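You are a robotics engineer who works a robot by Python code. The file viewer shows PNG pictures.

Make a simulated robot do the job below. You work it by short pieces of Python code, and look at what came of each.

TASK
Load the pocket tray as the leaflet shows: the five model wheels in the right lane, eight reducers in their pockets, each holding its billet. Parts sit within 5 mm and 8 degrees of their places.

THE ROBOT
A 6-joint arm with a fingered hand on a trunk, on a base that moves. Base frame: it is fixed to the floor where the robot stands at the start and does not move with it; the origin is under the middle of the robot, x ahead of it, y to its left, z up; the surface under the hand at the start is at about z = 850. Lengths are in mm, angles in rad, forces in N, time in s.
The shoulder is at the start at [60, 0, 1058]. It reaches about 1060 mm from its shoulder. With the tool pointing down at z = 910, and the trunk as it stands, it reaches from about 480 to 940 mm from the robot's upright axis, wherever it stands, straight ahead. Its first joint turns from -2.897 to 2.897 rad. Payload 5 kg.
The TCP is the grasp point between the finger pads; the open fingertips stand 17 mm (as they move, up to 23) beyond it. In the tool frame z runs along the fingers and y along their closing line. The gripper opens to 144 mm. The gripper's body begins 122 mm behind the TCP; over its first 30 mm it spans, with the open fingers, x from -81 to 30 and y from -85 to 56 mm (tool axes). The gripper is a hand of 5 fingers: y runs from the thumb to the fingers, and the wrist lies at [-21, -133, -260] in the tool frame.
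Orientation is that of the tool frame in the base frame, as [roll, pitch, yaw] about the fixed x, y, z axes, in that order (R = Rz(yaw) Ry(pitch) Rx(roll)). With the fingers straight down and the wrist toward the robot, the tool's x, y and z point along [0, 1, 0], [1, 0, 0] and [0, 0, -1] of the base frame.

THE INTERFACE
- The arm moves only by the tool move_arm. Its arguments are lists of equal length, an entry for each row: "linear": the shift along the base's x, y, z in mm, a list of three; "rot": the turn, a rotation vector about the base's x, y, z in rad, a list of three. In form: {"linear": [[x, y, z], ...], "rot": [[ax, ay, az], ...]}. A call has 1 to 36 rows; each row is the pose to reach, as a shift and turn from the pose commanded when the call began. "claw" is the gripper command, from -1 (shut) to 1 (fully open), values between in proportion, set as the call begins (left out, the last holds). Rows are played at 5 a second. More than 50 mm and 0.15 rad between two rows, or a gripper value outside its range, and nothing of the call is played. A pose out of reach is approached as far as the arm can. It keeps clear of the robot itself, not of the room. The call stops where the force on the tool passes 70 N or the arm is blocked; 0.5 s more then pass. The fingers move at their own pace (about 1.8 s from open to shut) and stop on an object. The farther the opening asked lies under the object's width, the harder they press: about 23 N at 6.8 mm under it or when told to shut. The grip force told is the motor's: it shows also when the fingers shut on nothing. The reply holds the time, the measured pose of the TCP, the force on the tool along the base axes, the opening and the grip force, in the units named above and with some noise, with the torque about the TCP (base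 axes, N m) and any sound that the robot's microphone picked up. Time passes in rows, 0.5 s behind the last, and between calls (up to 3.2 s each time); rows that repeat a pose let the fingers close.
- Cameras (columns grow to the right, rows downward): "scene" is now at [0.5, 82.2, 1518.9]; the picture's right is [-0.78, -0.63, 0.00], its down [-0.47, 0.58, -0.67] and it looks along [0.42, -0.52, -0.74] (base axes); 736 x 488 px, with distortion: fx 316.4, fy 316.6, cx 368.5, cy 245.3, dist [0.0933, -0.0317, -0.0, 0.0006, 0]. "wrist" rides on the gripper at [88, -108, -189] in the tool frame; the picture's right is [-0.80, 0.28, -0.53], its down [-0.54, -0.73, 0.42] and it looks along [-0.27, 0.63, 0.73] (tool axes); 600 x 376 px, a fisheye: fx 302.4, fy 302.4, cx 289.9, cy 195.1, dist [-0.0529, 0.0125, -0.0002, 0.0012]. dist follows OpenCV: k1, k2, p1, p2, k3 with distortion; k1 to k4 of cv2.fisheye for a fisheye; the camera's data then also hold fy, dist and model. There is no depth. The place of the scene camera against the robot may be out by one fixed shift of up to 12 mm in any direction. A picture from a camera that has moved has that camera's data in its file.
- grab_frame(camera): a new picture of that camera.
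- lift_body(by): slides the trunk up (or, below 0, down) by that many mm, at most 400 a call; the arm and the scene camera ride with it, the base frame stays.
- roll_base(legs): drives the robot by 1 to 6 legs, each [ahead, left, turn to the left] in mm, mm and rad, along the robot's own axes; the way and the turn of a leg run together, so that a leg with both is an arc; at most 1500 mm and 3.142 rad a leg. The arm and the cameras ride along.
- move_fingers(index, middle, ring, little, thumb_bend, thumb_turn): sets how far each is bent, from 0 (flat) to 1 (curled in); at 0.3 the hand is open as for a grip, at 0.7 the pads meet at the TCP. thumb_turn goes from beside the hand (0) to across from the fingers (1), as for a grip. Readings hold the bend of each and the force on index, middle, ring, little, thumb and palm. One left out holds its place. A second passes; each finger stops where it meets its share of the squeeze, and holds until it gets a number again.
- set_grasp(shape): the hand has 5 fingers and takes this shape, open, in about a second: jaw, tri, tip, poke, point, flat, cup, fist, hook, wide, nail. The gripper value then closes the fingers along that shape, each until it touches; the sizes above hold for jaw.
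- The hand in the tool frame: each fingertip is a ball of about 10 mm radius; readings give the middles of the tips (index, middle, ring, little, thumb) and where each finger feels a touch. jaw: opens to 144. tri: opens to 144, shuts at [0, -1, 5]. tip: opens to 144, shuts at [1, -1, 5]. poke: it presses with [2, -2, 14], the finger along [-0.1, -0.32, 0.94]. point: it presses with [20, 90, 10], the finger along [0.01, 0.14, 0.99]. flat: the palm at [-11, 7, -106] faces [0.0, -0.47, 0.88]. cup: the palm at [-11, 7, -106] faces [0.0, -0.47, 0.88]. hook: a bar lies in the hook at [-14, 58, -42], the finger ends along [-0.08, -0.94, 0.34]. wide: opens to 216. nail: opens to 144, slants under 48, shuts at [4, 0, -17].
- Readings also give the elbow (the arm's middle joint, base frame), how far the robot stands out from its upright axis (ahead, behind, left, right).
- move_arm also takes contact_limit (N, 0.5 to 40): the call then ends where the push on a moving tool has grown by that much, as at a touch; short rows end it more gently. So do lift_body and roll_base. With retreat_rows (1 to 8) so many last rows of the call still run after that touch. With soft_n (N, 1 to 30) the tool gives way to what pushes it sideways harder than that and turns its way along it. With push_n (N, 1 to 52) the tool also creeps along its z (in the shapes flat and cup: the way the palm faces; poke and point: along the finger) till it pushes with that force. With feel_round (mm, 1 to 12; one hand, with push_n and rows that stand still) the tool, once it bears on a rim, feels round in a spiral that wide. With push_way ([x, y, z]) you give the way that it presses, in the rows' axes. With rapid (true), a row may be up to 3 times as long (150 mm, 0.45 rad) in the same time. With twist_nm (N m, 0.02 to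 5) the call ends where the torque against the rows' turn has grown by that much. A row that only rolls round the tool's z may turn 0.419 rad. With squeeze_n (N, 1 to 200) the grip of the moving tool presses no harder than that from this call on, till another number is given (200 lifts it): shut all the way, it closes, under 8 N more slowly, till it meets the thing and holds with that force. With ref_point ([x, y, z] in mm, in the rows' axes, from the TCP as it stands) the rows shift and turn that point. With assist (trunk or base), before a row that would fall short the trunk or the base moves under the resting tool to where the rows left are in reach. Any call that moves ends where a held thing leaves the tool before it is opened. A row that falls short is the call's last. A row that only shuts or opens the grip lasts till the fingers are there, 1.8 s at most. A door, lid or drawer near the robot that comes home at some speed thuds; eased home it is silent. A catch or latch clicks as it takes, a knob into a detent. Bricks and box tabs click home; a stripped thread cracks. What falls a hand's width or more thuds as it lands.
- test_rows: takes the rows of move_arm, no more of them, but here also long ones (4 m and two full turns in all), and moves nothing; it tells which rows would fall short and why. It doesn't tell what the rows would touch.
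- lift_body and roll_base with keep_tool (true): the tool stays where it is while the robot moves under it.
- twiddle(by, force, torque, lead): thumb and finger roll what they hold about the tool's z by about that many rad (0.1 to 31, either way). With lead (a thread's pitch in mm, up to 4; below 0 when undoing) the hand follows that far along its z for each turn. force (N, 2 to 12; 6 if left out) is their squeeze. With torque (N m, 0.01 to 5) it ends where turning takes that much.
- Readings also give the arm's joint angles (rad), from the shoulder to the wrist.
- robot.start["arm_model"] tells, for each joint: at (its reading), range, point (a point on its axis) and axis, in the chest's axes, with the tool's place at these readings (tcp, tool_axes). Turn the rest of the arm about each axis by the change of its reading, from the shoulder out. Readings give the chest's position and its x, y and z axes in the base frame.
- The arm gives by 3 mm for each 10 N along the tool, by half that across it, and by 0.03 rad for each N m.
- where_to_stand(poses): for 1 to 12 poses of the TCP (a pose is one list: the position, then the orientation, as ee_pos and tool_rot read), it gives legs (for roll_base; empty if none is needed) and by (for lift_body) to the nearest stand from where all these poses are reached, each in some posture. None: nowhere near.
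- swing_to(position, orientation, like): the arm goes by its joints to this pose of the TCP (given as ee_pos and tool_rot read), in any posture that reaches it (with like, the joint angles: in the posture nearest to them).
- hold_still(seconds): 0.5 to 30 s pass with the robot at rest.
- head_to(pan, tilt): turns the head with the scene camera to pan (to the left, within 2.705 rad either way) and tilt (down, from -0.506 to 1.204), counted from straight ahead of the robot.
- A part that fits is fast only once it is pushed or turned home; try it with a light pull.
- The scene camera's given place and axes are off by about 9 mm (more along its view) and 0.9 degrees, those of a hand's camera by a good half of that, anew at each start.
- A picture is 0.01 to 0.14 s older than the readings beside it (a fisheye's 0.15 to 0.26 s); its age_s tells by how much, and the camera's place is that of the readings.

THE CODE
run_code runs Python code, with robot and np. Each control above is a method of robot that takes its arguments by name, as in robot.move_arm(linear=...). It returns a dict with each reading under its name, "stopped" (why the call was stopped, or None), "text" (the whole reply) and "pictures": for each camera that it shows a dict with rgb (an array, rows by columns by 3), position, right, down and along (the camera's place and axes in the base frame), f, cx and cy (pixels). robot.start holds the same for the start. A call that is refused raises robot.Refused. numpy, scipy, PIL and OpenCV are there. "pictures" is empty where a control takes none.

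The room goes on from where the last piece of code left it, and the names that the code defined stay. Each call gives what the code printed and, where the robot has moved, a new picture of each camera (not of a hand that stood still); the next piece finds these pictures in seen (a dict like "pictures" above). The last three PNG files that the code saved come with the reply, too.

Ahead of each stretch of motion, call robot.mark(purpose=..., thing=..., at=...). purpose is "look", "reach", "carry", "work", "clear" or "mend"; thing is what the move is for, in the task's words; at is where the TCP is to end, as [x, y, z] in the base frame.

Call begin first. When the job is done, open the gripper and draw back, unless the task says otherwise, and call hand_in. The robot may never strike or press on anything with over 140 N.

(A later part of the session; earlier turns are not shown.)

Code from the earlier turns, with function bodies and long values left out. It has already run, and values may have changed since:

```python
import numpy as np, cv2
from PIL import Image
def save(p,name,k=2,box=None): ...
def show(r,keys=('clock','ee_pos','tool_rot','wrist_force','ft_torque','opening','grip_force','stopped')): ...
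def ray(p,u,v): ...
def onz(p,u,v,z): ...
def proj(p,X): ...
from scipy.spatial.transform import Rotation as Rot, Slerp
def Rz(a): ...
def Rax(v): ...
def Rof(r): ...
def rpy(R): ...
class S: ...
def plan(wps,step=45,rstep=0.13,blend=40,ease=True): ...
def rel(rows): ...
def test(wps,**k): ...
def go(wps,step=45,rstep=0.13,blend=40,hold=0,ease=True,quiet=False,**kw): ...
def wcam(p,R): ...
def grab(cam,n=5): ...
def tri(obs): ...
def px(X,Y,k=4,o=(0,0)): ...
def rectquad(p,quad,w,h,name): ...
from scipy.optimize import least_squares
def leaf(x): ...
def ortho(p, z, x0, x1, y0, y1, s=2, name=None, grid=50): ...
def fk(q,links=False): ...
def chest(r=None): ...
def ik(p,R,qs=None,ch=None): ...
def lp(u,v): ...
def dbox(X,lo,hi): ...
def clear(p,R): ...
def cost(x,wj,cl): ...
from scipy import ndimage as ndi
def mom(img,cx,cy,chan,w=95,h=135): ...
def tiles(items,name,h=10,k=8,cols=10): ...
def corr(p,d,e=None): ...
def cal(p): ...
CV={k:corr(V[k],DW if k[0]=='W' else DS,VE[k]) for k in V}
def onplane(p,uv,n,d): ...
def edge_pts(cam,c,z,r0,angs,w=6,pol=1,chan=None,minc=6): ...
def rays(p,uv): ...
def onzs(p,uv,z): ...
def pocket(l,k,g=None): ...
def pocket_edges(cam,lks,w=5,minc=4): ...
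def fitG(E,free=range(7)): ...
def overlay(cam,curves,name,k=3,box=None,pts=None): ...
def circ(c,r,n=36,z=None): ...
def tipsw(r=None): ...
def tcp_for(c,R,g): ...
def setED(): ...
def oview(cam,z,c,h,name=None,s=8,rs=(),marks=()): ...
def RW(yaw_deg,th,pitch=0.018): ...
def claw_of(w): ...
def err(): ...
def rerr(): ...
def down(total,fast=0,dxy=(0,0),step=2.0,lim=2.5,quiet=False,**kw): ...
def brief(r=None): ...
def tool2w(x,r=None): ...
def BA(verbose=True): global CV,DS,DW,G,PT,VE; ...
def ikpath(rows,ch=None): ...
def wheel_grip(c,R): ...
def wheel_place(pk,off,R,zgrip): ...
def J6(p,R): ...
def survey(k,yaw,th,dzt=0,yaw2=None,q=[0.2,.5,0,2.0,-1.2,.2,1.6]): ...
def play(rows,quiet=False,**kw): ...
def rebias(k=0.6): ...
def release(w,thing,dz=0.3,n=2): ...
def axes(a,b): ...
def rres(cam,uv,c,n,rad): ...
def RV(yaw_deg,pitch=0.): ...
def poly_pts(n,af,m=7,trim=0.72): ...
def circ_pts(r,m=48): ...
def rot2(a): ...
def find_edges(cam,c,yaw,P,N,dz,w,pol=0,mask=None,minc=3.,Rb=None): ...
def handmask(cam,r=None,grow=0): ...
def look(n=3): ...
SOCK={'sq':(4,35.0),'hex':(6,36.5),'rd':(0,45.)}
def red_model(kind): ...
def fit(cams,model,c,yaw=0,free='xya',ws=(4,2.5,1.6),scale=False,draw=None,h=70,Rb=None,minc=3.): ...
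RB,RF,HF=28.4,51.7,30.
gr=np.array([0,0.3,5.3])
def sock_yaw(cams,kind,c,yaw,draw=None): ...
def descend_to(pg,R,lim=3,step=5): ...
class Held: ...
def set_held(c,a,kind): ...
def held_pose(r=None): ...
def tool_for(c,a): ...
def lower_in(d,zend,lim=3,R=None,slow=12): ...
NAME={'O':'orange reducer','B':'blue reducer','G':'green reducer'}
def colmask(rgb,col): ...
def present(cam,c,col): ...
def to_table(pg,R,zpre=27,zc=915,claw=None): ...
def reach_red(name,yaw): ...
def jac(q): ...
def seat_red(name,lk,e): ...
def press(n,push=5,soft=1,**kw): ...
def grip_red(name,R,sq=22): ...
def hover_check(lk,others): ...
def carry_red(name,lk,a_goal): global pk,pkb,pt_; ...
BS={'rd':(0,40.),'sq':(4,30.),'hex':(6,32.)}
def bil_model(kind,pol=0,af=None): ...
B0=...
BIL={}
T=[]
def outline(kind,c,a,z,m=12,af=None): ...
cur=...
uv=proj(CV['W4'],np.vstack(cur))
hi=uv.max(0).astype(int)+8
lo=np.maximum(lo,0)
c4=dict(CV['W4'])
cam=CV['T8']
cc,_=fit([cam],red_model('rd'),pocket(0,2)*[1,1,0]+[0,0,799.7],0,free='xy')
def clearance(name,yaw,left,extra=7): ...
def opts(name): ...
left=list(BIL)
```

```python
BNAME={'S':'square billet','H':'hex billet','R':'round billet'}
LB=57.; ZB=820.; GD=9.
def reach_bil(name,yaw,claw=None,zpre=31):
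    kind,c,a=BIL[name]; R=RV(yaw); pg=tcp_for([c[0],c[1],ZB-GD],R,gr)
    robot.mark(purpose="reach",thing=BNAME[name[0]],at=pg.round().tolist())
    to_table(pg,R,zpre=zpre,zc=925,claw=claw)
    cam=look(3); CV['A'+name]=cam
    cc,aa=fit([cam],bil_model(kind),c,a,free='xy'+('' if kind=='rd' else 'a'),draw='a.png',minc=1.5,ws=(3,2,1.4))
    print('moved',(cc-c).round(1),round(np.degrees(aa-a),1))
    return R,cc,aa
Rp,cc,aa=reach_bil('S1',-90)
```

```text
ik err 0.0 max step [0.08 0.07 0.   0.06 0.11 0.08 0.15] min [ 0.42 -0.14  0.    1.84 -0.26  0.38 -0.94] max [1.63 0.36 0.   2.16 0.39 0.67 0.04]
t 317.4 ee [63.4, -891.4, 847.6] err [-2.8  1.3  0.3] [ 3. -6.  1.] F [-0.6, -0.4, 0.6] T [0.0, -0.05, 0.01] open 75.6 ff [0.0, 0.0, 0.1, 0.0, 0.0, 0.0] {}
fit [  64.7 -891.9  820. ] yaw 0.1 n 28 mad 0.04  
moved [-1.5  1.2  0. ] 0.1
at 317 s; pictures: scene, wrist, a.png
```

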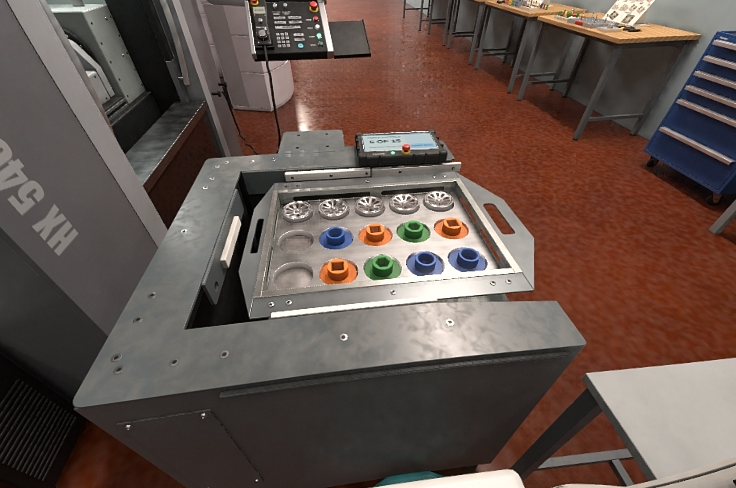

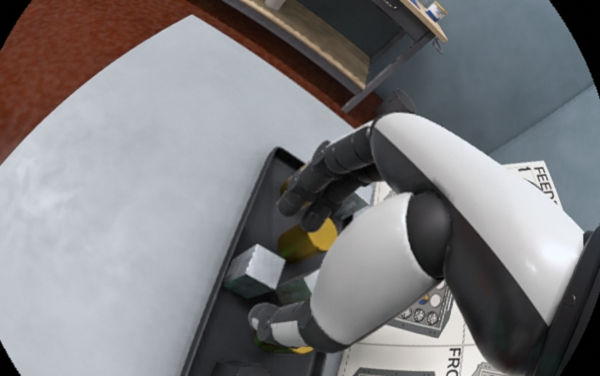

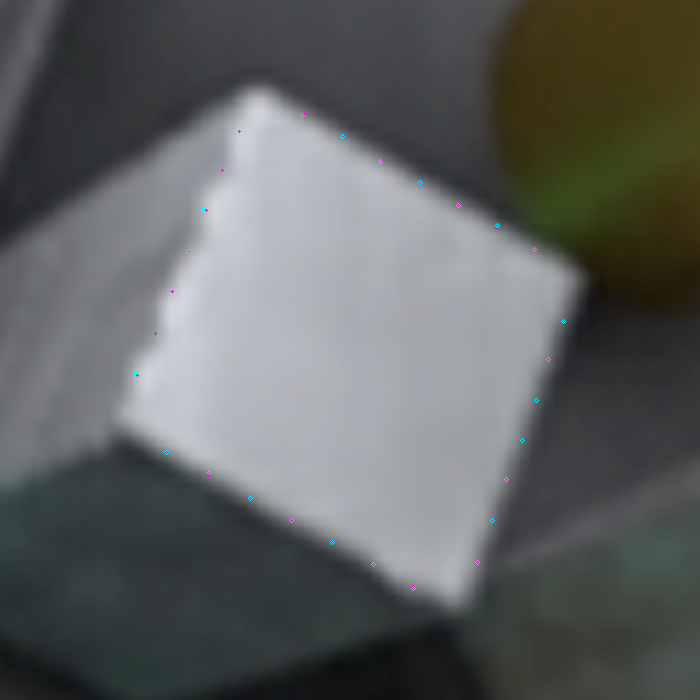

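```python
def bil_edges(cam,kind,c,M,L,w=None):
    n,w0=BS[kind]; w=w or w0; o=M.T@(cam['position']-c); E=[]
    if n:
        side=w*np.tan(np.pi/n); vis=[]
        for i in range(n):
            a=2*np.pi*i/n; nn=np.array([np.cos(a),np.sin(a),0]); tt=np.array([-nn[1],nn[0],0]); v=(o@nn>w/2+8); vis.append(v)
            for u in np.linspace(-.7,.7,7):
                E.append((nn*w/2+tt*u*side/2,tt,0))
                if v: E.append((nn*w/2+tt*u*side/2+[0,0,-1],tt,1))
        for i in range(n):
            if vis[i] or vis[(i+1)%n]:
                a=2*np.pi*(i+.5)/n; P=np.array([np.cos(a),np.sin(a),0])*(w/2/np.cos(np.pi/n)-0.15)
                for u in np.linspace(.1,.92,11): E.append((P+[0,0,-u],np.array([0,0,1.]),2))
    else:
        for a in np.arange(36)*np.pi/18:
            nn=np.array([np.cos(a),np.sin(a),0]); tt=np.array([-nn[1],nn[0],0]); E.append((nn*w/2,tt,0))
            if o@nn>w/2+15: E.append((nn*w/2+[0,0,-1],tt,1))
        a0=np.arctan2(o[1],o[0]); da=np.arccos(w/2/np.hypot(*o[:2]))
        for a in (a0-da,a0+da):
            for u in np.linspace(.1,.92,12): E.append((np.array([np.cos(a)*w/2,np.sin(a)*w/2,-u]),np.array([0,0,1.]),2))
    return np.array([e[0] for e in E]),np.array([e[1] for e in E]),np.array([e[2] for e in E])
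def fit3(cam,kind,c,M,L=None,sig=(5,5,1,.08,.08,.1,1e-3),ws=(4,2.5,1.6),minc=2.5,draw=None,usemask=True):
    L=L or LB; c0=np.array(c,float); M0=M.copy(); x=np.zeros(7); sig=np.array(sig,float)
    if 'spl' not in cam: cam['spl']=[ndi.spline_filter(cam['rgb'][...,k].astype(float),3) for k in range(3)]
    def un(x): return c0+x[:3],Rot.from_rotvec(x[3:6]).as_matrix()@M0,L+x[6]
    for w in ws:
        cc,MM,LL=un(x); P,T,ty=bil_edges(cam,kind,cc,MM,LL)
        def world(x): cc,MM,LL=un(x); return (P*[1,1,LL])@MM.T+cc
        X=world(x); uv=proj(cam,X); d=proj(cam,X+T@MM.T*0.5)-uv; d/=np.linalg.norm(d,axis=1,keepdims=True); nn=np.c_[-d[:,1],d[:,0]]
        t=np.arange(-w,w+.01,0.2); U=uv[:,None]+nn[:,None]*t[None,:,None]
        v=sum(np.stack([ndi.map_coordinates(s_,[U[...,1]+k*d[:,1:2],U[...,0]+k*d[:,0:1]],order=3,prefilter=False,mode='nearest') for s_ in cam['spl']],-1) for k in (-1,0,1))/3
        g=np.linalg.norm(np.gradient(v,0.2,axis=1),axis=2)/1.7; i=(g*(1-0.3*(t/w)**2)).argmax(1); ar=np.arange(len(P)); e=U[ar,i]
        ok=(i>0)&(i<len(t)-1)&(g[ar,i]>minc)&(g[ar,i]>=g[ar,np.clip(i+2,0,len(t)-1)])&(g[ar,i]>=g[ar,np.clip(i-2,0,len(t)-1)])
        if usemask:
            ui=np.clip(U.round().astype(int),0,[599,375]); ok&=~cam['mask'][ui[...,1],ui[...,0]].any(1)
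        def res(x):
            r=((proj(cam,world(x))-e)*nn).sum(1)[ok]/0.5
            return np.r_[np.sign(r)*np.sqrt(np.log1p(r*r)),x/sig]
        f=least_squares(res,x,x_scale=sig); x=f.x
    cc,MM,LL=un(x); r=((proj(cam,world(x))-e)*nn).sum(1)
    print('fit3 top',cc.round(1),'bottom',(cc-MM[:,2]*LL).round(1),'L',round(LL,1),'lean',np.degrees(MM[:2,2]).round(1),'yaw',round(np.degrees(np.arctan2(MM[1,0],MM[0,0])),1),'n',[int((ok&(ty==k)&(np.abs(r)<.8)).sum()) for k in range(3)],'mad',np.median(np.abs(r[ok])).round(2))
    if draw:
        uv=proj(cam,world(x)); m=(uv.min(0)+uv.max(0))/2; hh=(uv.max(0)-uv.min(0)).max()/2+18; k=350/hh
        gq=(np.arange(700)+0.5)/k-hh; mx,my=np.meshgrid(m[0]+gq,m[1]+gq); t_=cv2.remap(cam['rgb'],mx.astype(np.float32),my.astype(np.float32),cv2.INTER_CUBIC); t_=(255*(t_/255.)**0.65).astype(np.uint8)
        for u in uv: cv2.circle(t_,tuple(np.int32(np.round((u-m+hh)*k-.5))),1,(255,0,255),-1)
        for u in e[ok]: cv2.circle(t_,tuple(np.int32(np.round((u-m+hh)*k-.5))),3,(0,255,255),1)
        Image.fromarray(t_).save(draw)
    return cc,MM,LL
cam=CV['AS1']
_=fit3(cam,'sq',cc,Rz(aa),sig=(3,3,.01,1e-4,1e-4,.05,5),draw='a.png')
_=fit3(cam,'sq',cc,Rz(aa),L=_[2],sig=(3,3,5,.1,.1,.05,1e-3))
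```

```text
fit3 top [  64.7 -891.8  820. ] bottom [  64.7 -891.8  765. ] L 55.0 lean [ 0. -0.] yaw 1.4 n [28, 11, 25] mad 0.18
fit3 top [  64.9 -891.5  820.7] bottom [  64.8 -891.6  765.7] L 55.0 lean [0.1 0.1] yaw 1.4 n [28, 11, 25] mad 0.12
at 317 s; pictures: a.png
```

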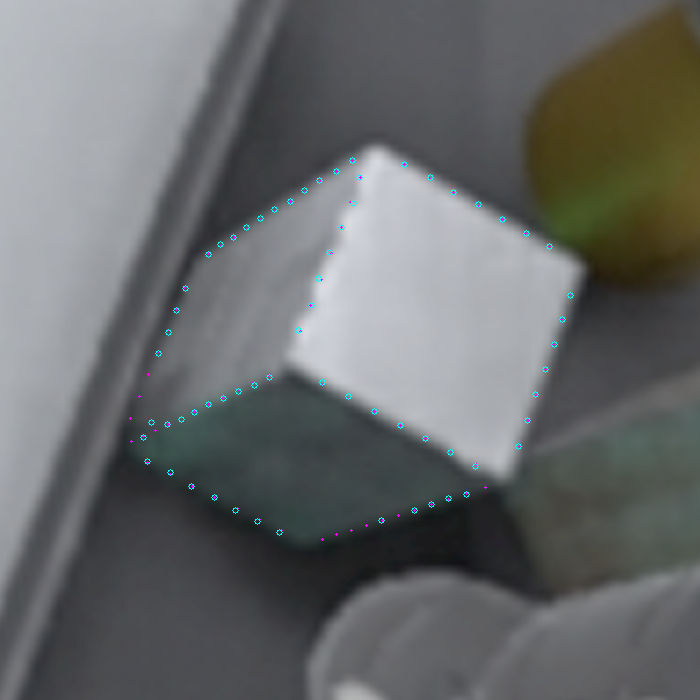

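```python
LB=55.; GD=8.
def grip_bil(name,R,c,a,sq=20):
    kind=BIL[name][0]; w=BS[kind][1]; BIL[name]=[kind,c,a]
    pg=tcp_for([c[0],c[1],ZB-GD],R,np.array([0.3,-0.2,5.3])); p0=S.p.copy(); H=p0[2]-pg[2]
    fr=[.12,.28,.46,.64,.8,.92,1.]
    rows=[(np.r_[p0[:2]+(pg[:2]-p0[:2])*min(1,f*3),p0[2]-H*f],R) for f in fr]
    r=play(rows,contact_limit=3,claw=claw_of(w+15)); assert not r['stopped']
    r=play([(S.p,S.R)]*3,claw=claw_of(w-12),squeeze_n=sq); print(r['touch']); assert w-9<r['opening']<w+4
    cam=look(3); cc,MM,_=fit3(cam,kind,c,Rz(a),sig=(4,4,.7,.06,.06,.1 if kind!='rd' else 1e-4,1e-3),draw='b.png')
    hold3(cc,MM,kind)
def hold3(cc,MM,kind):
    R=Rof(S.last); Held.rel=R.T@(cc-np.array(S.last['ee_pos'])); Held.Rrel=R.T@MM; Held.kind=kind
    print('in hand top',Held.rel.round(1),'bottom',(Held.rel-LB*Held.Rrel[:,2]).round(1))
grip_bil('S1',Rp,cc,np.radians(0.8))
```

```text
t 319.3 ee [63.0, -891.4, 817.9] err [-1.4  0.7  0.6] [ 3. -6.  1.] F [0.4, -0.6, 0.1] T [-0.01, 0.02, 0.03] open 45.1 ff [0.0, 0.0, 0.0, 0.1, 0.0, 0.0] {}
t 320.8 ee [62.8, -891.4, 817.4] err [-1.6  0.7  0.1] [ 3. -6.  1.] F [-0.1, 0.3, -0.7] T [-0.01, 0.04, 0.0] open 28.8 ff [8.9, 6.9, 0.0, 0.0, 16.2, 0.1] {'mean force': [-0.06, 0.05, -0.03]}
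[[11.7, 16.7, 3.9], [-11.5, 17.4, 5.0], None, None, [-0.6, -13.5, 2.8]]
fit3 top [  66.2 -891.9  820.3] bottom [  65.8 -890.9  765.4] L 55.0 lean [ 0.4 -1.1] yaw 1.9 n [10, 6, 18] mad 0.16
in hand top [ 3.4  0.5 -2.9] bottom [ 2.7 -0.4 52.1]
at 321 s; pictures: scene, wrist, b.png
```

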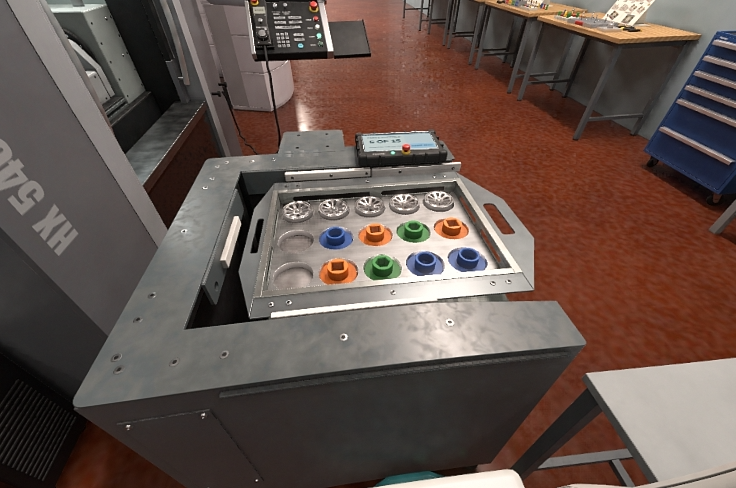

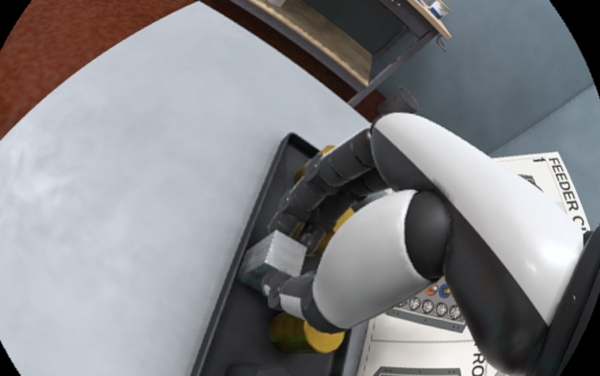

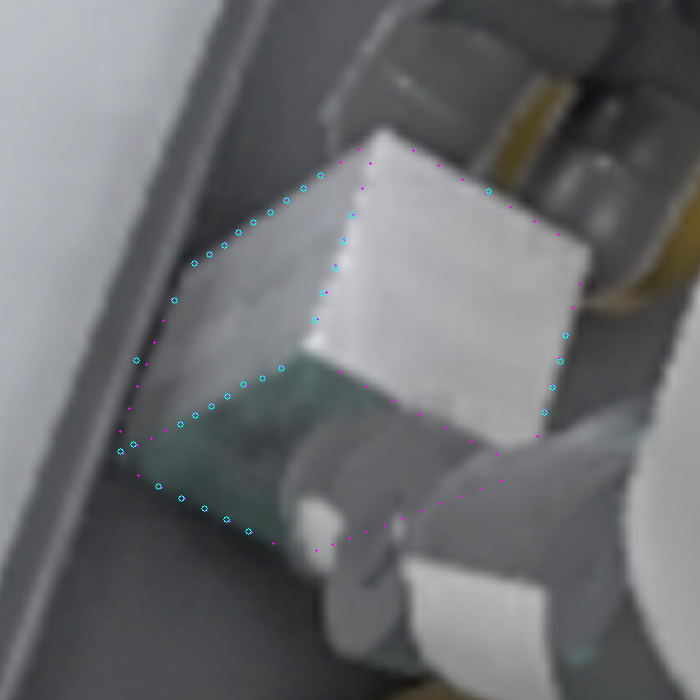

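```python
ZS=799.7
def boss_model(kind):
    n,af=SOCK[kind]; 
    return [(*circ_pts(RB,48),0,0),(*(poly_pts(n,af+3.6) if n else circ_pts(af/2+2,32)),0,0)]
KIND={(0,1):'rd',(0,2):'rd',(0,3):'hex',(0,4):'sq',(1,1):'sq',(1,2):'hex',(1,3):'sq',(1,4):'rd'}
cam=CV['T8']; T=[]
for lk in [(0,2),(0,3),(1,2),(1,3),(1,1)]:
    p=pocket(*lk)*[1,1,0]+[0,0,ZS]; k=KIND[lk]
    c,a=fit([cam],boss_model(k)[:1],p,0,free='xy',ws=(5,3,2))
    c,a=fit([cam],boss_model(k),c,0,free='xy'+('' if k=='rd' else 'a'),ws=(2,1.4),scale=True,draw='t.png'); print(lk,(c-p).round(1))
    T.append(cv2.resize(np.array(Image.open('t.png')),(420,420),interpolation=cv2.INTER_AREA))
Image.fromarray(np.vstack([np.hstack(T[:3]),np.hstack(T[3:]+[T[0]*0])])).save('a.png')
```

```text
fit [ 682.8 -371.   799.7] yaw 0.0 n 46 mad 0.36  
fit [ 682.7 -370.3  799.7] yaw 0.0 n 76 mad 0.09 ('grow', array([-0.67,  0.11])) 
(0, 2) [-2.3  0.7  0. ]
fit [ 683.2 -250.   799.7] yaw 0.0 n 26 mad 0.02  
fit [ 683.3 -250.1  799.7] yaw 0.9 n 40 mad 0.15 ('grow', array([ 0.02, -0.89])) 
(0, 3) [-1.6 -2.6  0. ]
fit [ 826.9 -371.2  799.7] yaw 0.0 n 48 mad 0.2  
fit [ 826.9 -371.2  799.7] yaw 0.0 n 67 mad 0.16 ('grow', array([-0.09, -1.14])) 
(1, 2) [-2.4 -0.3  0. ]
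fit [ 828.7 -250.3  799.7] yaw 0.0 n 48 mad 0.44  
fit [ 828.5 -250.3  799.7] yaw 0.1 n 58 mad 0.19 ('grow', array([ 0.36, -1.42])) 
(1, 3) [-0.6 -2.9  0. ]
fit [ 827.3 -494.3  799.7] yaw 0.0 n 47 mad 0.33  
fit [ 827.5 -494.5  799.7] yaw -2.8 n 61 mad 0.34 ('grow', array([-0.02, -0.62])) 
(1, 1) [-1.8  0.1  0. ]
at 321 s; pictures: t.png, a.png
```

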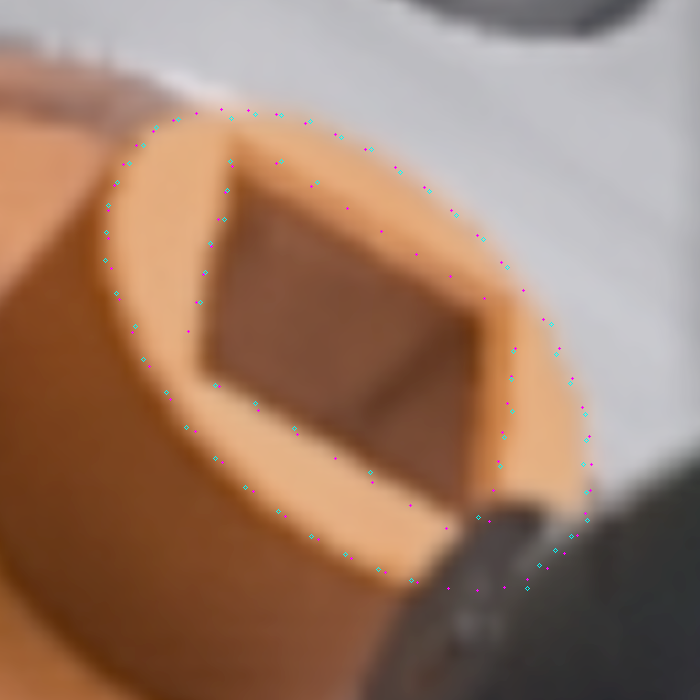

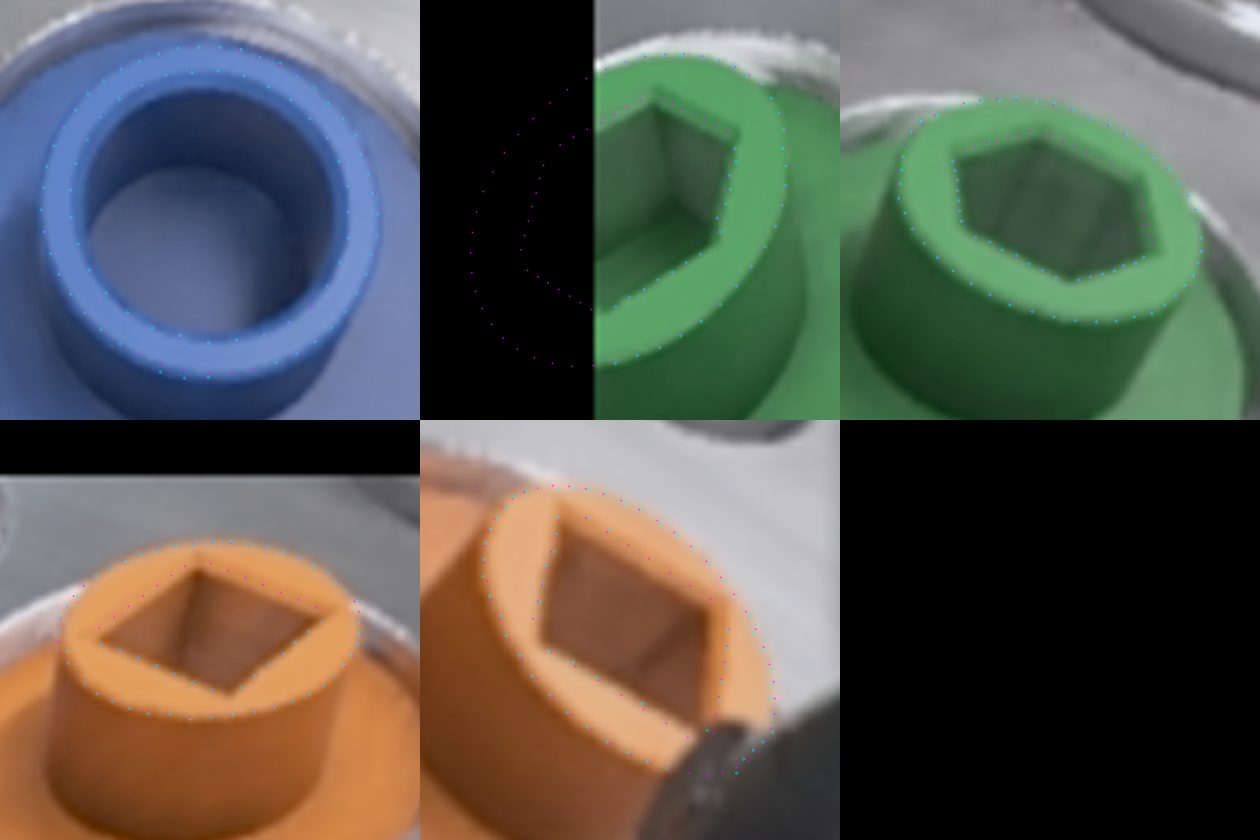

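```python
SK={lk:[pocket(*lk)*[1,1,0]+[-1.2,0,ZS],0.] for lk in KIND}
SK[(1,1)][0][:2]=[827.8,-494.5]; SK[(1,2)][0][:2]=[827.2,-371]; SK[(0,2)][0][:2]=[682.9,-370.3]
def bil_pose():
    R=Rof(S.last); return np.array(S.last['ee_pos'])+R@Held.rel,R@Held.Rrel
def yaw_of(M): return np.arctan2(M[1,0],M[0,0])
def look_in(lk):
    kind=KIND[lk]; cam=look(3); c,M=bil_pose()
    c,M,_=fit3(cam,kind,c,M,sig=(3,3,.7,.06,.06,.08 if kind!='rd' else 1e-4,1e-3),draw='t.png',usemask=False); hold3(c,M,kind)
    m=cam['mask'].astype(np.uint8); O=np.vstack([(outline(kind,[0,0],0,z,3,af=BS[kind][1]+3))@M.T+c for z in (0,-LB)])
    cv2.fillConvexPoly(m,cv2.convexHull(np.int32(np.round(proj(cam,O)))),1); c2=dict(cam); c2['mask']=m>0
    s,a=SK[lk]; s1,_=fit([c2],boss_model(kind)[:1],s,a,free='xy',ws=(4,2.5,1.5),draw='u.png')
    Image.fromarray(np.hstack([np.array(Image.open('t.png')),np.array(Image.open('u.png'))])).save('b.png')
    b=c-M[:,2]*LB; n=BS[kind][0] or 1; da=(yaw_of(M)-a+np.pi/n)%(2*np.pi/n)-np.pi/n
    print('socket',s1.round(1),'was off',(s1-s)[:2].round(1),'bottom - socket',(b-s1).round(1),'dyaw',round(np.degrees(da),1))
    oview(cam,ZS,s1,45,'a.png',s=9,rs=(RB,),marks=[outline(kind,s1,a,ZS,8,af=SOCK[kind][1]+3)])
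    SK[lk][0]=s1; return cam,b-s1,da
def carry_bil(name,lk,yaw_tool=0,h=9):
    kind=KIND[lk]; assert kind==Held.kind; s,a=SK[lk]; n=BS[kind][0]
    a_h=yaw_of(RV(yaw_tool)@Held.Rrel)
    if n: a_h=a+np.round((a_h-a)/(2*np.pi/n))*2*np.pi/n
    pt,Rt=tool_for([s[0],s[1],ZS+LB+h],a_h)
    robot.mark(purpose="carry",thing=BNAME[name[0]],at=(pt-[0,0,h+30]).round().tolist())
    p0=S.p.copy(); d=pt[:2]-p0[:2]; d/=np.linalg.norm(d)
    rows=plan([(p0+[0,0,85],S.R),(np.r_[p0[:2]+d*70,938],S.R),(np.r_[pt[:2]-d*80,938],Rt),(np.r_[pt[:2],905],Rt),(pt+[0,0,12],Rt)],step=42,blend=30)
    rows=[(p0+[0,0,4],S.R)]+rows+[(pt+[0,0,5],Rt),(pt+[0,0,1],Rt),(pt,Rt),(pt,Rt)]
    Q=ikpath(rows); assert np.abs(Q[:,5]).min()>0.12
    r=play(rows); assert r['opening']>BS[kind][1]-10
    return look_in(lk)
cam,d,da=carry_bil('S1',(1,1),0)
```

```text
ik err 0.0 max step [0.07 0.09 0.   0.12 0.1  0.11 0.12] min [ 0.36 -0.08  0.    1.17 -0.22  0.31 -0.87] max [ 1.63  0.7   0.    2.06  0.18  0.86 -0.06]
t 327.9 ee [826.3, -497.9, 863.2] err [-1.  -0.   2.5] [ 7. -3.  3.] F [0.7, -0.3, -1.4] T [-0.01, -0.02, -0.01] open 28.7 ff [9.0, 7.0, 0.0, 0.0, 16.2, 0.0] {}
fit3 top [ 829.4 -495.5  866. ] bottom [ 829.1 -495.   811. ] L 55.0 lean [ 0.3 -0.6] yaw 90.0 n [27, 13, 20] mad 0.17
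in hand top [ 2.5  3.  -2.7] bottom [ 1.9  1.7 52.3]
fit [ 828.6 -495.1  799.7] yaw 0.0 n 24 mad 0.35  
socket [ 828.6 -495.1  799.7] was off [ 0.8 -0.6] bottom - socket [ 0.5  0.1 11.3] dyaw -0.0
at 328 s; pictures: scene, wrist, u.png, b.png, a.png
```

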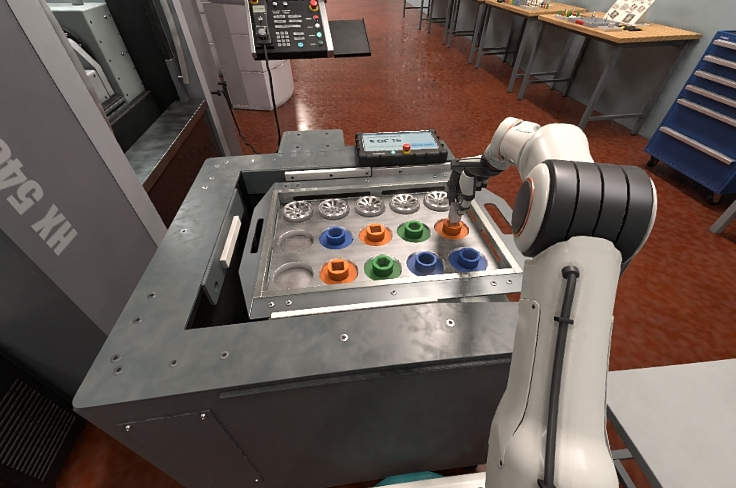

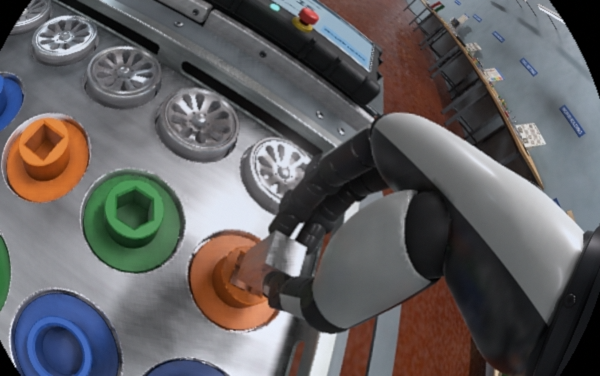

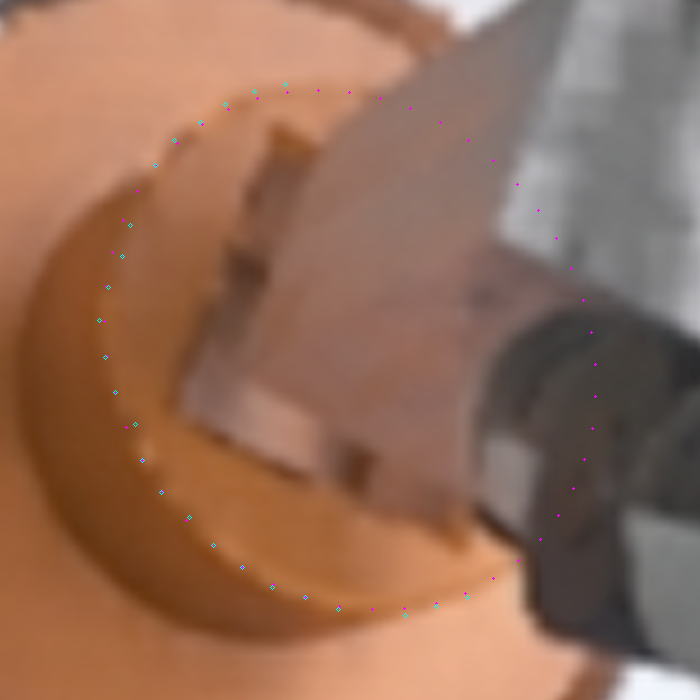

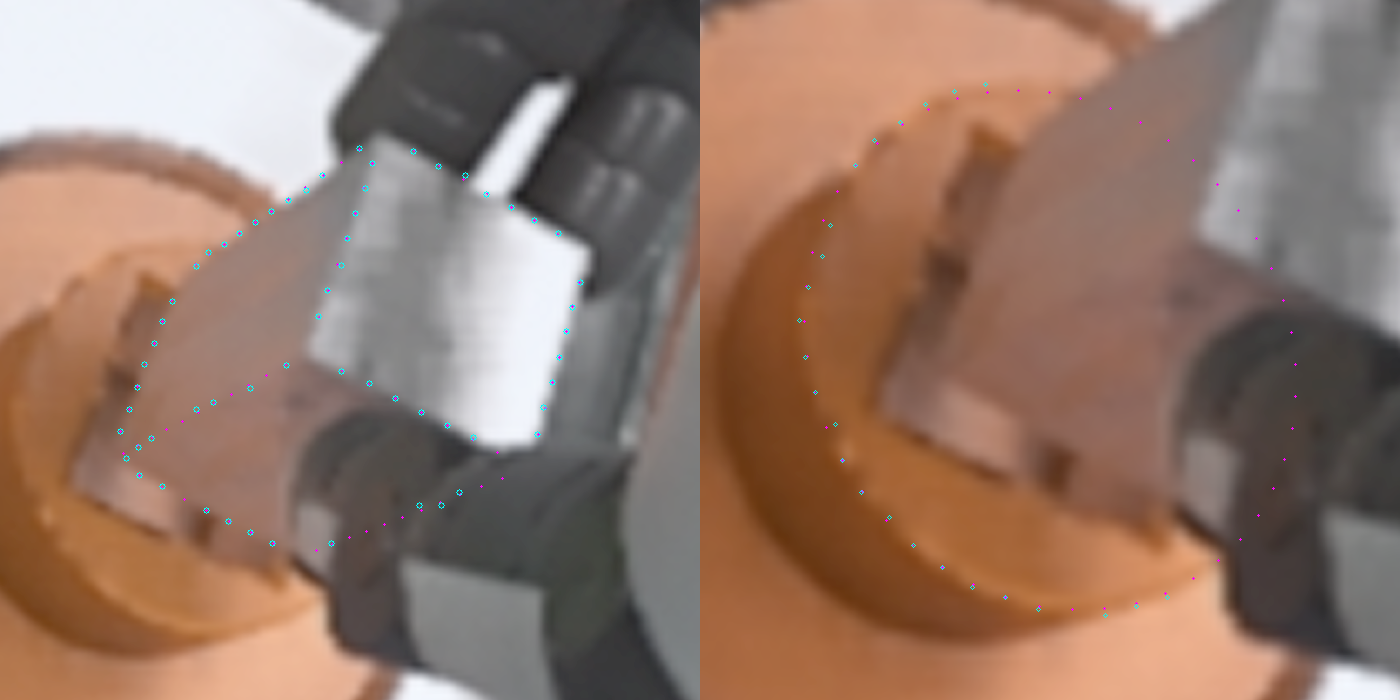

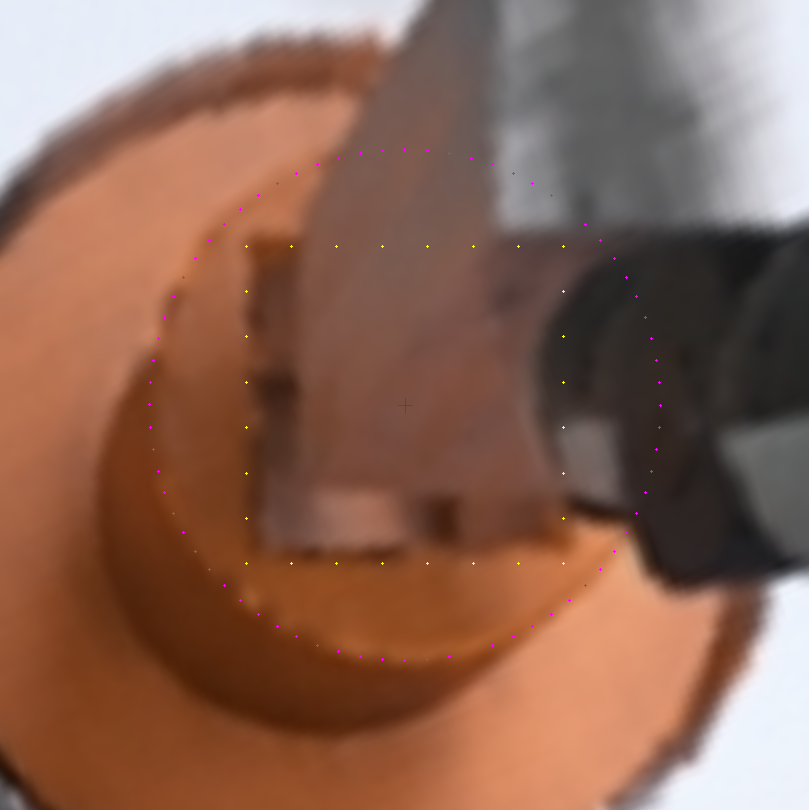

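```python
def insert(lk,d,da=0,lim=7,deep=33):
    c,M=bil_pose(); h=(c-M[:,2]*LB)[2]-ZS; p0=S.p.copy(); R=Rz(-da)@S.R; d=np.r_[d[:2],0]
    zs=[]; z=0
    while z<h+deep:
        z+=2.5 if len(zs)<1 else (3.5 if z<h+5 else (5 if z<h+deep-9 else 2.5)); zs.append(z)
    rows=[(p0+d*(0.8 if i==0 else 1)-[0,0,z],R) for i,z in enumerate(zs)]
    r=play(rows,contact_limit=lim); c,M=bil_pose(); b=c-M[:,2]*LB
    print('foot - socket',(b-SK[lk][0]).round(1)); return r,ZS-b[2]
r,dep=insert((1,1),[0.4,-0.1])
cam=look(3); c,M=bil_pose(); fit3(cam,'sq',c,M,sig=(3,3,3,.06,.06,.08,1e-3),draw='a.png',usemask=False); print(r['touch'],r['fingertips'])
```

```text
t 330.8 ee [827.0, -496.9, 819.7] err [-0.7  1.1  5.5] [ 5. -5.  3.] F [0.4, -1.1, 4.0] T [-0.04, 0.01, -0.01] open 28.9 ff [9.8, 7.6, 0.1, 0.0, 16.8, 0.0] {}
foot - socket [  1.3   1.  -32.2]
fit3 top [ 830.1 -496.3  821.3] bottom [ 829.1 -495.4  766.3] L 55.0 lean [ 1. -1.] yaw 90.6 n [27, 7, 18] mad 0.18
[[11.4, 16.2, 5.2], [-12.0, 14.5, 4.2], None, None, [0.5, -13.9, 3.6]] [[11.8, 23.6, 4.9], [-12.4, 24.6, 3.9], [-36.1, -6.2, -92.6], [-51.9, -7.7, -100.0], [-0.7, -21.3, 2.8]]
at 331 s; pictures: scene, wrist, a.png
```

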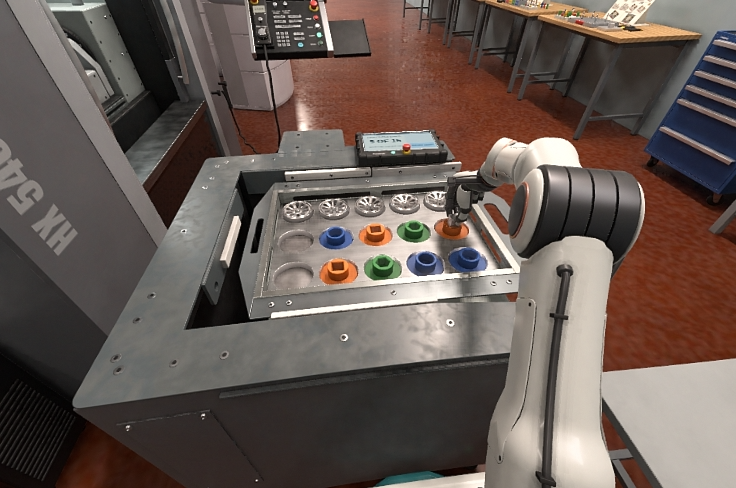

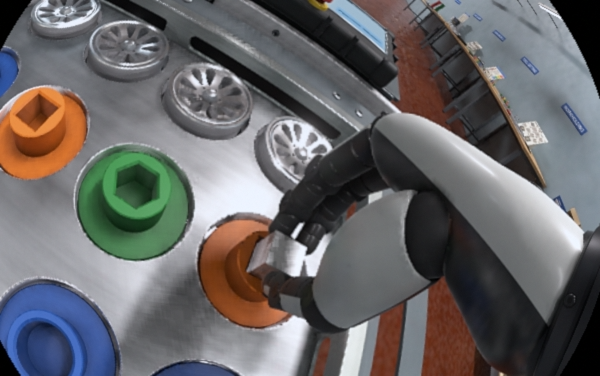

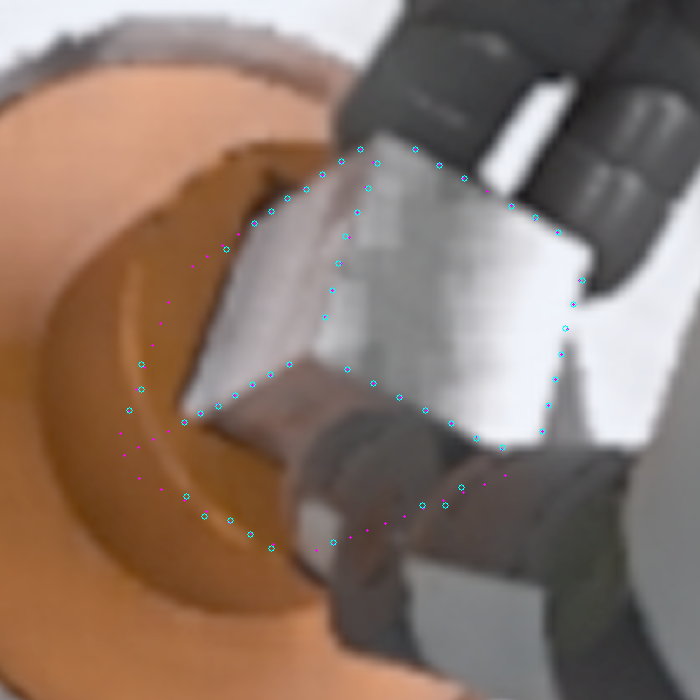

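```python
ZS=797.3; RB=28.7
for lk in SK: SK[lk][0]=pocket(*lk)*[1,1,0]+[0,0,ZS]
cam=CV['T8']
for lk in [(0,2),(0,3),(1,2),(1,3),(1,1)]:
    p=SK[lk][0]; c,a=fit([cam],boss_model(KIND[lk])[:1],p,0,free='xy',ws=(5,3,2,1.4)); print(lk,(c-p).round(1)); SK[lk][0]=(2*c+p)/3
BD={'S1':(1,1)}
release(47,BNAME['S'],dz=5,n=1)
Rp,cc,aa=reach_bil('H1',-12)
```

```text
fit [ 683.8 -370.8  797.3] yaw 0.0 n 40 mad 0.27  
(0, 2) [-1.2  0.3  0. ]
fit [ 684.5 -248.3  797.3] yaw 0.0 n 26 mad 0.1  
(0, 3) [-0.4 -0.8  0. ]
fit [ 830.  -370.8  797.3] yaw 0.0 n 46 mad 0.2  
(1, 2) [0.7 0.1 0. ]
fit [ 832.  -248.4  797.3] yaw 0.0 n 46 mad 0.45  
(1, 3) [ 2.8 -1.   0. ]
fit [ 830.4 -495.7  797.3] yaw 0.0 n 44 mad 0.24  
(1, 1) [ 1.1 -1.1  0. ]
t 331.4 ee [826.5, -497.7, 820.2] err [-1.2  0.3  1. ] [ 8. -2.  2.] F [-0.5, -0.4, 0.3] T [-0.01, -0.01, 0.03] open 30.8 ff [0.4, 0.5, 0.1, 0.0, 0.8, 0.0] {}
ik err 0.0 max step [0.11 0.1  0.   0.11 0.05 0.07 0.1 ] min [ 0.36 -0.12  0.    1.24  0.2   0.69 -2.5 ] max [ 1.97  0.71  0.    2.14  0.46  1.51 -0.76]
t 337.9 ee [20.3, -739.9, 849.5] err [-1.1 -0.2  1.2] [ 3. -5. -1.] F [-0.7, 0.0, 0.1] T [0.01, 0.02, -0.02] open 48.1 ff [0.1, 0.1, 0.0, 0.0, 0.1, 0.1] {}
fit [  24.6 -738.8  820. ] yaw 46.7 n 37 mad 0.38  
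moved [2.8 1.  0. ] -1.4
at 338 s; pictures: scene, wrist, a.png
```

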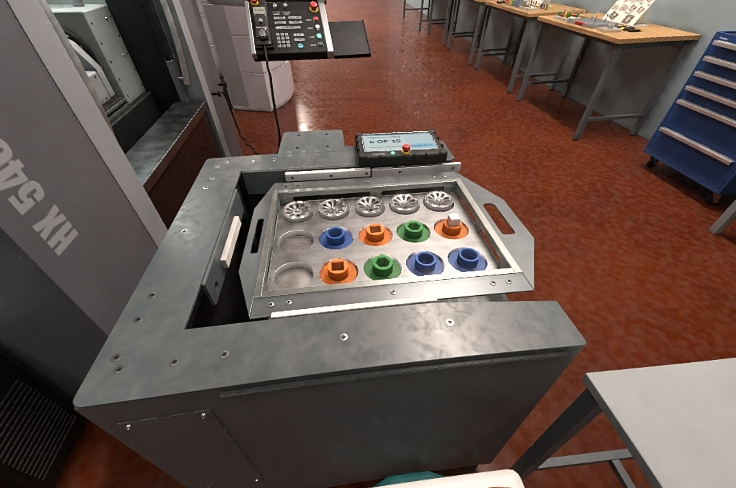

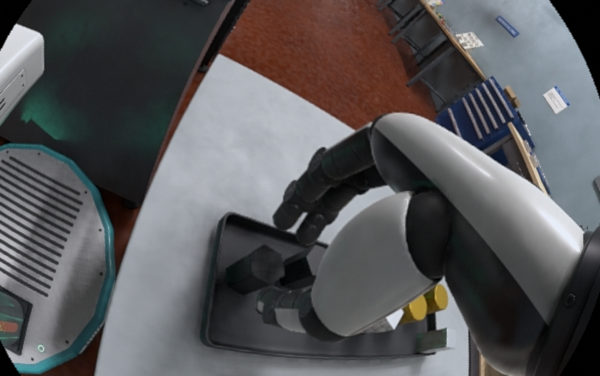

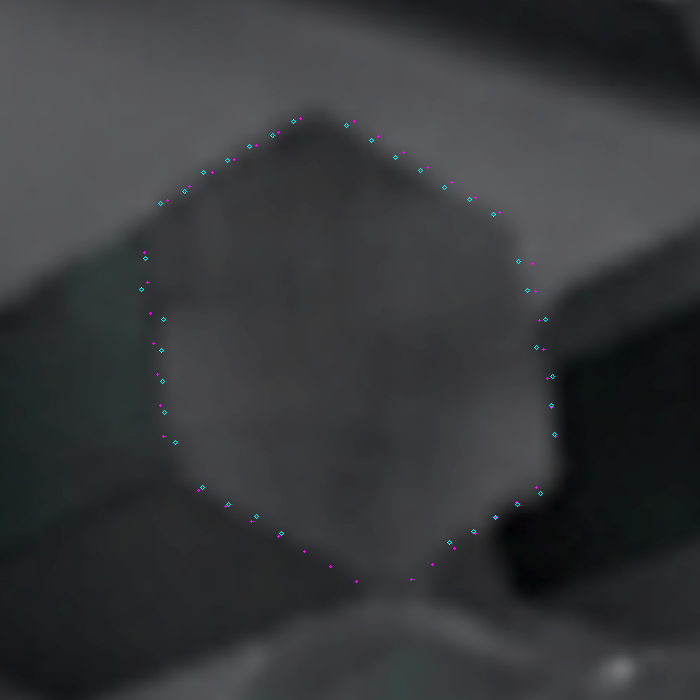

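```python
c3,M3,_=fit3(CV['AH1'],'hex',cc,Rz(aa),sig=(3,3,1,1e-4,1e-4,.08,2),minc=1.2,draw='a.png',usemask=False)
assert np.abs(c3-cc).max()<2.5
c3[2]=820
grip_bil('H1',RV(np.degrees(yaw_of(M3))-60),c3,yaw_of(M3),sq=22)
```

```text
fit3 top [  25.  -739.2  819.3] bottom [  25.  -739.2  762.9] L 56.4 lean [0. 0.] yaw 46.6 n [39, 13, 27] mad 0.22
t 339.8 ee [25.1, -739.4, 817.6] err [0.  0.1 0.3] [ 3. -9.  4.] F [0.2, -0.4, 0.0] T [-0.01, 0.01, -0.03] open 48.1 ff [0.1, 0.0, 0.0, 0.0, 0.1, 0.0] {}
t 341.3 ee [24.7, -739.7, 817.9] err [-0.4 -0.2  0.6] [ 3. -9.  4.] F [-1.1, -0.3, 1.8] T [-0.01, -0.05, -0.03] open 28.6 ff [9.9, 8.8, 0.0, 0.1, 17.5, 0.0] {'mean force': [-0.85, -0.39, 0.2]}
[[12.0, 17.2, 4.4], [-6.1, 18.2, 4.1], None, None, [0.0, -13.5, 4.1]]
fit3 top [  26.9 -740.6  820.3] bottom [  24.3 -740.8  765.3] L 55.0 lean [2.7 0.2] yaw 50.3 n [13, 11, 8] mad 0.17
in hand top [-0.3  2.4 -2.3] bottom [-1.4 -0.5 52.6]
at 341 s; pictures: scene, wrist, a.png, b.png
```

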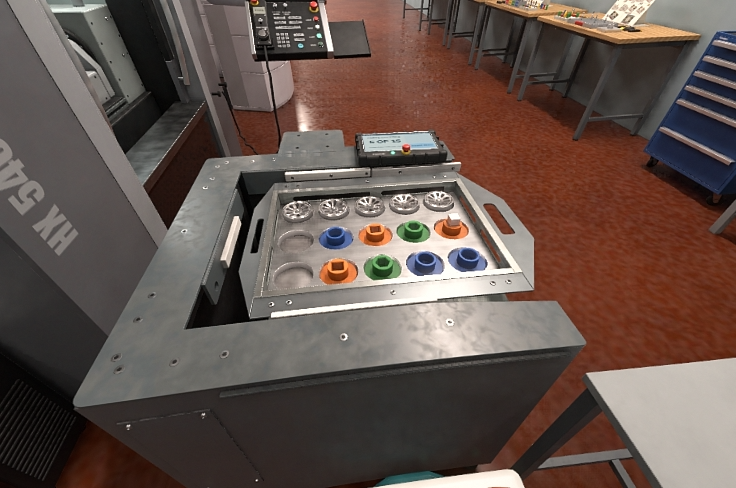

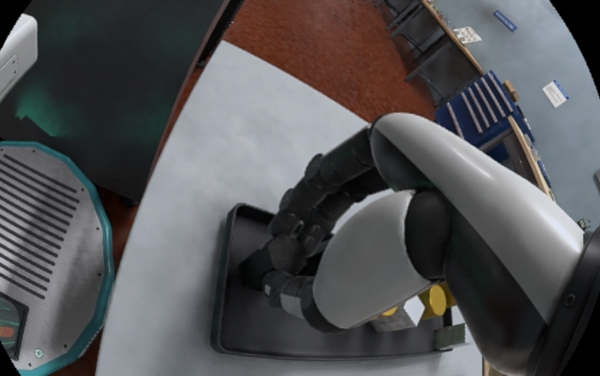

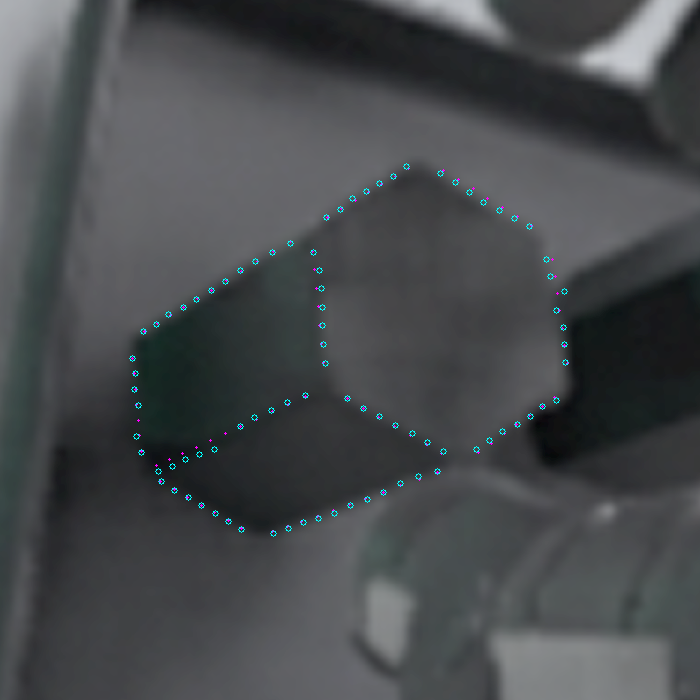

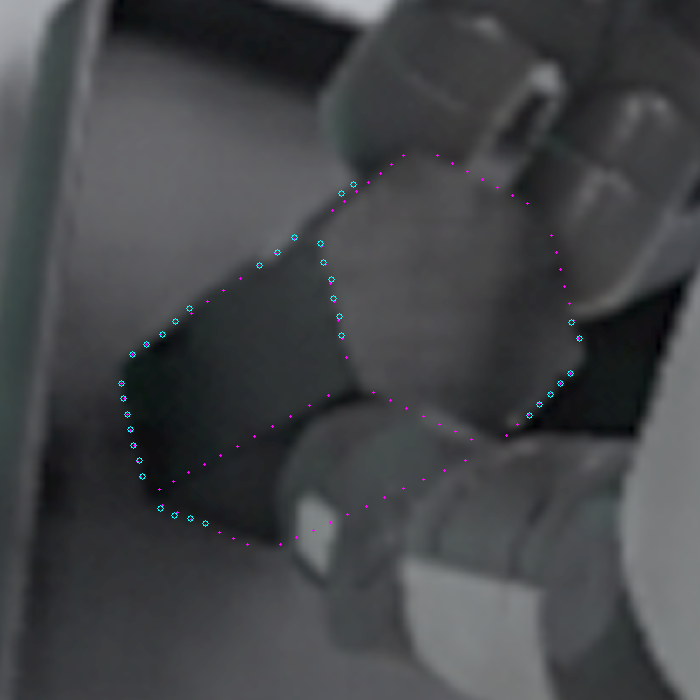

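```python
def soften(k=0.6):
    R=Rof(S.last); M=R@Held.Rrel; rv=Rot.from_matrix(M@Rz(yaw_of(M)).T).as_rotvec()
    Held.Rrel=R.T@Rot.from_rotvec(rv*k).as_matrix()@Rz(yaw_of(M))
def insert(lk,d,da=0,lim=7,deep=32.5,klean=0.8):
    c,M=bil_pose(); b=c-M[:,2]*LB; h=b[2]-ZS; p0=S.p.copy(); d=np.r_[d[:2],0]
    rv=Rot.from_matrix(Rz(yaw_of(M))@M.T).as_rotvec()*klean
    if np.linalg.norm(rv)<np.radians(1.0): rv*=0
    Q=Rz(-da)@Rot.from_rotvec(rv).as_matrix(); R=Q@S.R; arm=np.array(S.last['ee_pos'])-b; d=d+Q@arm-arm
    zs=[]; z=0
    while z<h+deep:
        z+=2.0 if len(zs)<1 else (3.5 if z<h+5 else (5 if z<h+deep-9 else 2.5)); zs.append(z)
    rows=[(p0+d-[0,0,z],R) for i,z in enumerate(zs)]
    r=play(rows,contact_limit=lim); c,M=bil_pose(); b=c-M[:,2]*LB
    print('foot - socket',(b-SK[lk][0]).round(1)); return r,ZS-b[2]
soften()
cam,d,da=carry_bil('H1',(1,2),-3)
```

```text
ik err 0.0 max step [0.12 0.1  0.   0.11 0.06 0.09 0.12] min [ 0.16 -0.27  0.    1.37 -0.02  0.56 -2.49] max [ 1.95  0.58  0.    2.24  0.43  1.53 -0.37]
t 348.3 ee [825.7, -369.5, 859.2] err [-1.7  0.9  0.3] [-4. -2. -2.] F [0.2, 0.2, -2.8] T [-0.03, 0.06, 0.0] open 26.0 ff [9.7, 4.5, 0.0, 0.0, 11.9, 0.0] {}
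fit3 top [ 830.1 -366.8  860.8] bottom [ 828.5 -367.8  805.8] L 55.0 lean [1.7 1. ] yaw 63.5 n [21, 10, 22] mad 0.28
in hand top [ 3.   4.3 -1.4] bottom [ 1.3  0.7 53.4]
fit [ 829.2 -369.3  797.3] yaw 0.0 n 23 mad 0.17  
socket [ 829.2 -369.3  797.3] was off [-0.6  1.6] bottom - socket [-0.7  1.5  8.5] dyaw 3.5
at 348 s; pictures: scene, wrist, u.png, b.png, a.png
```

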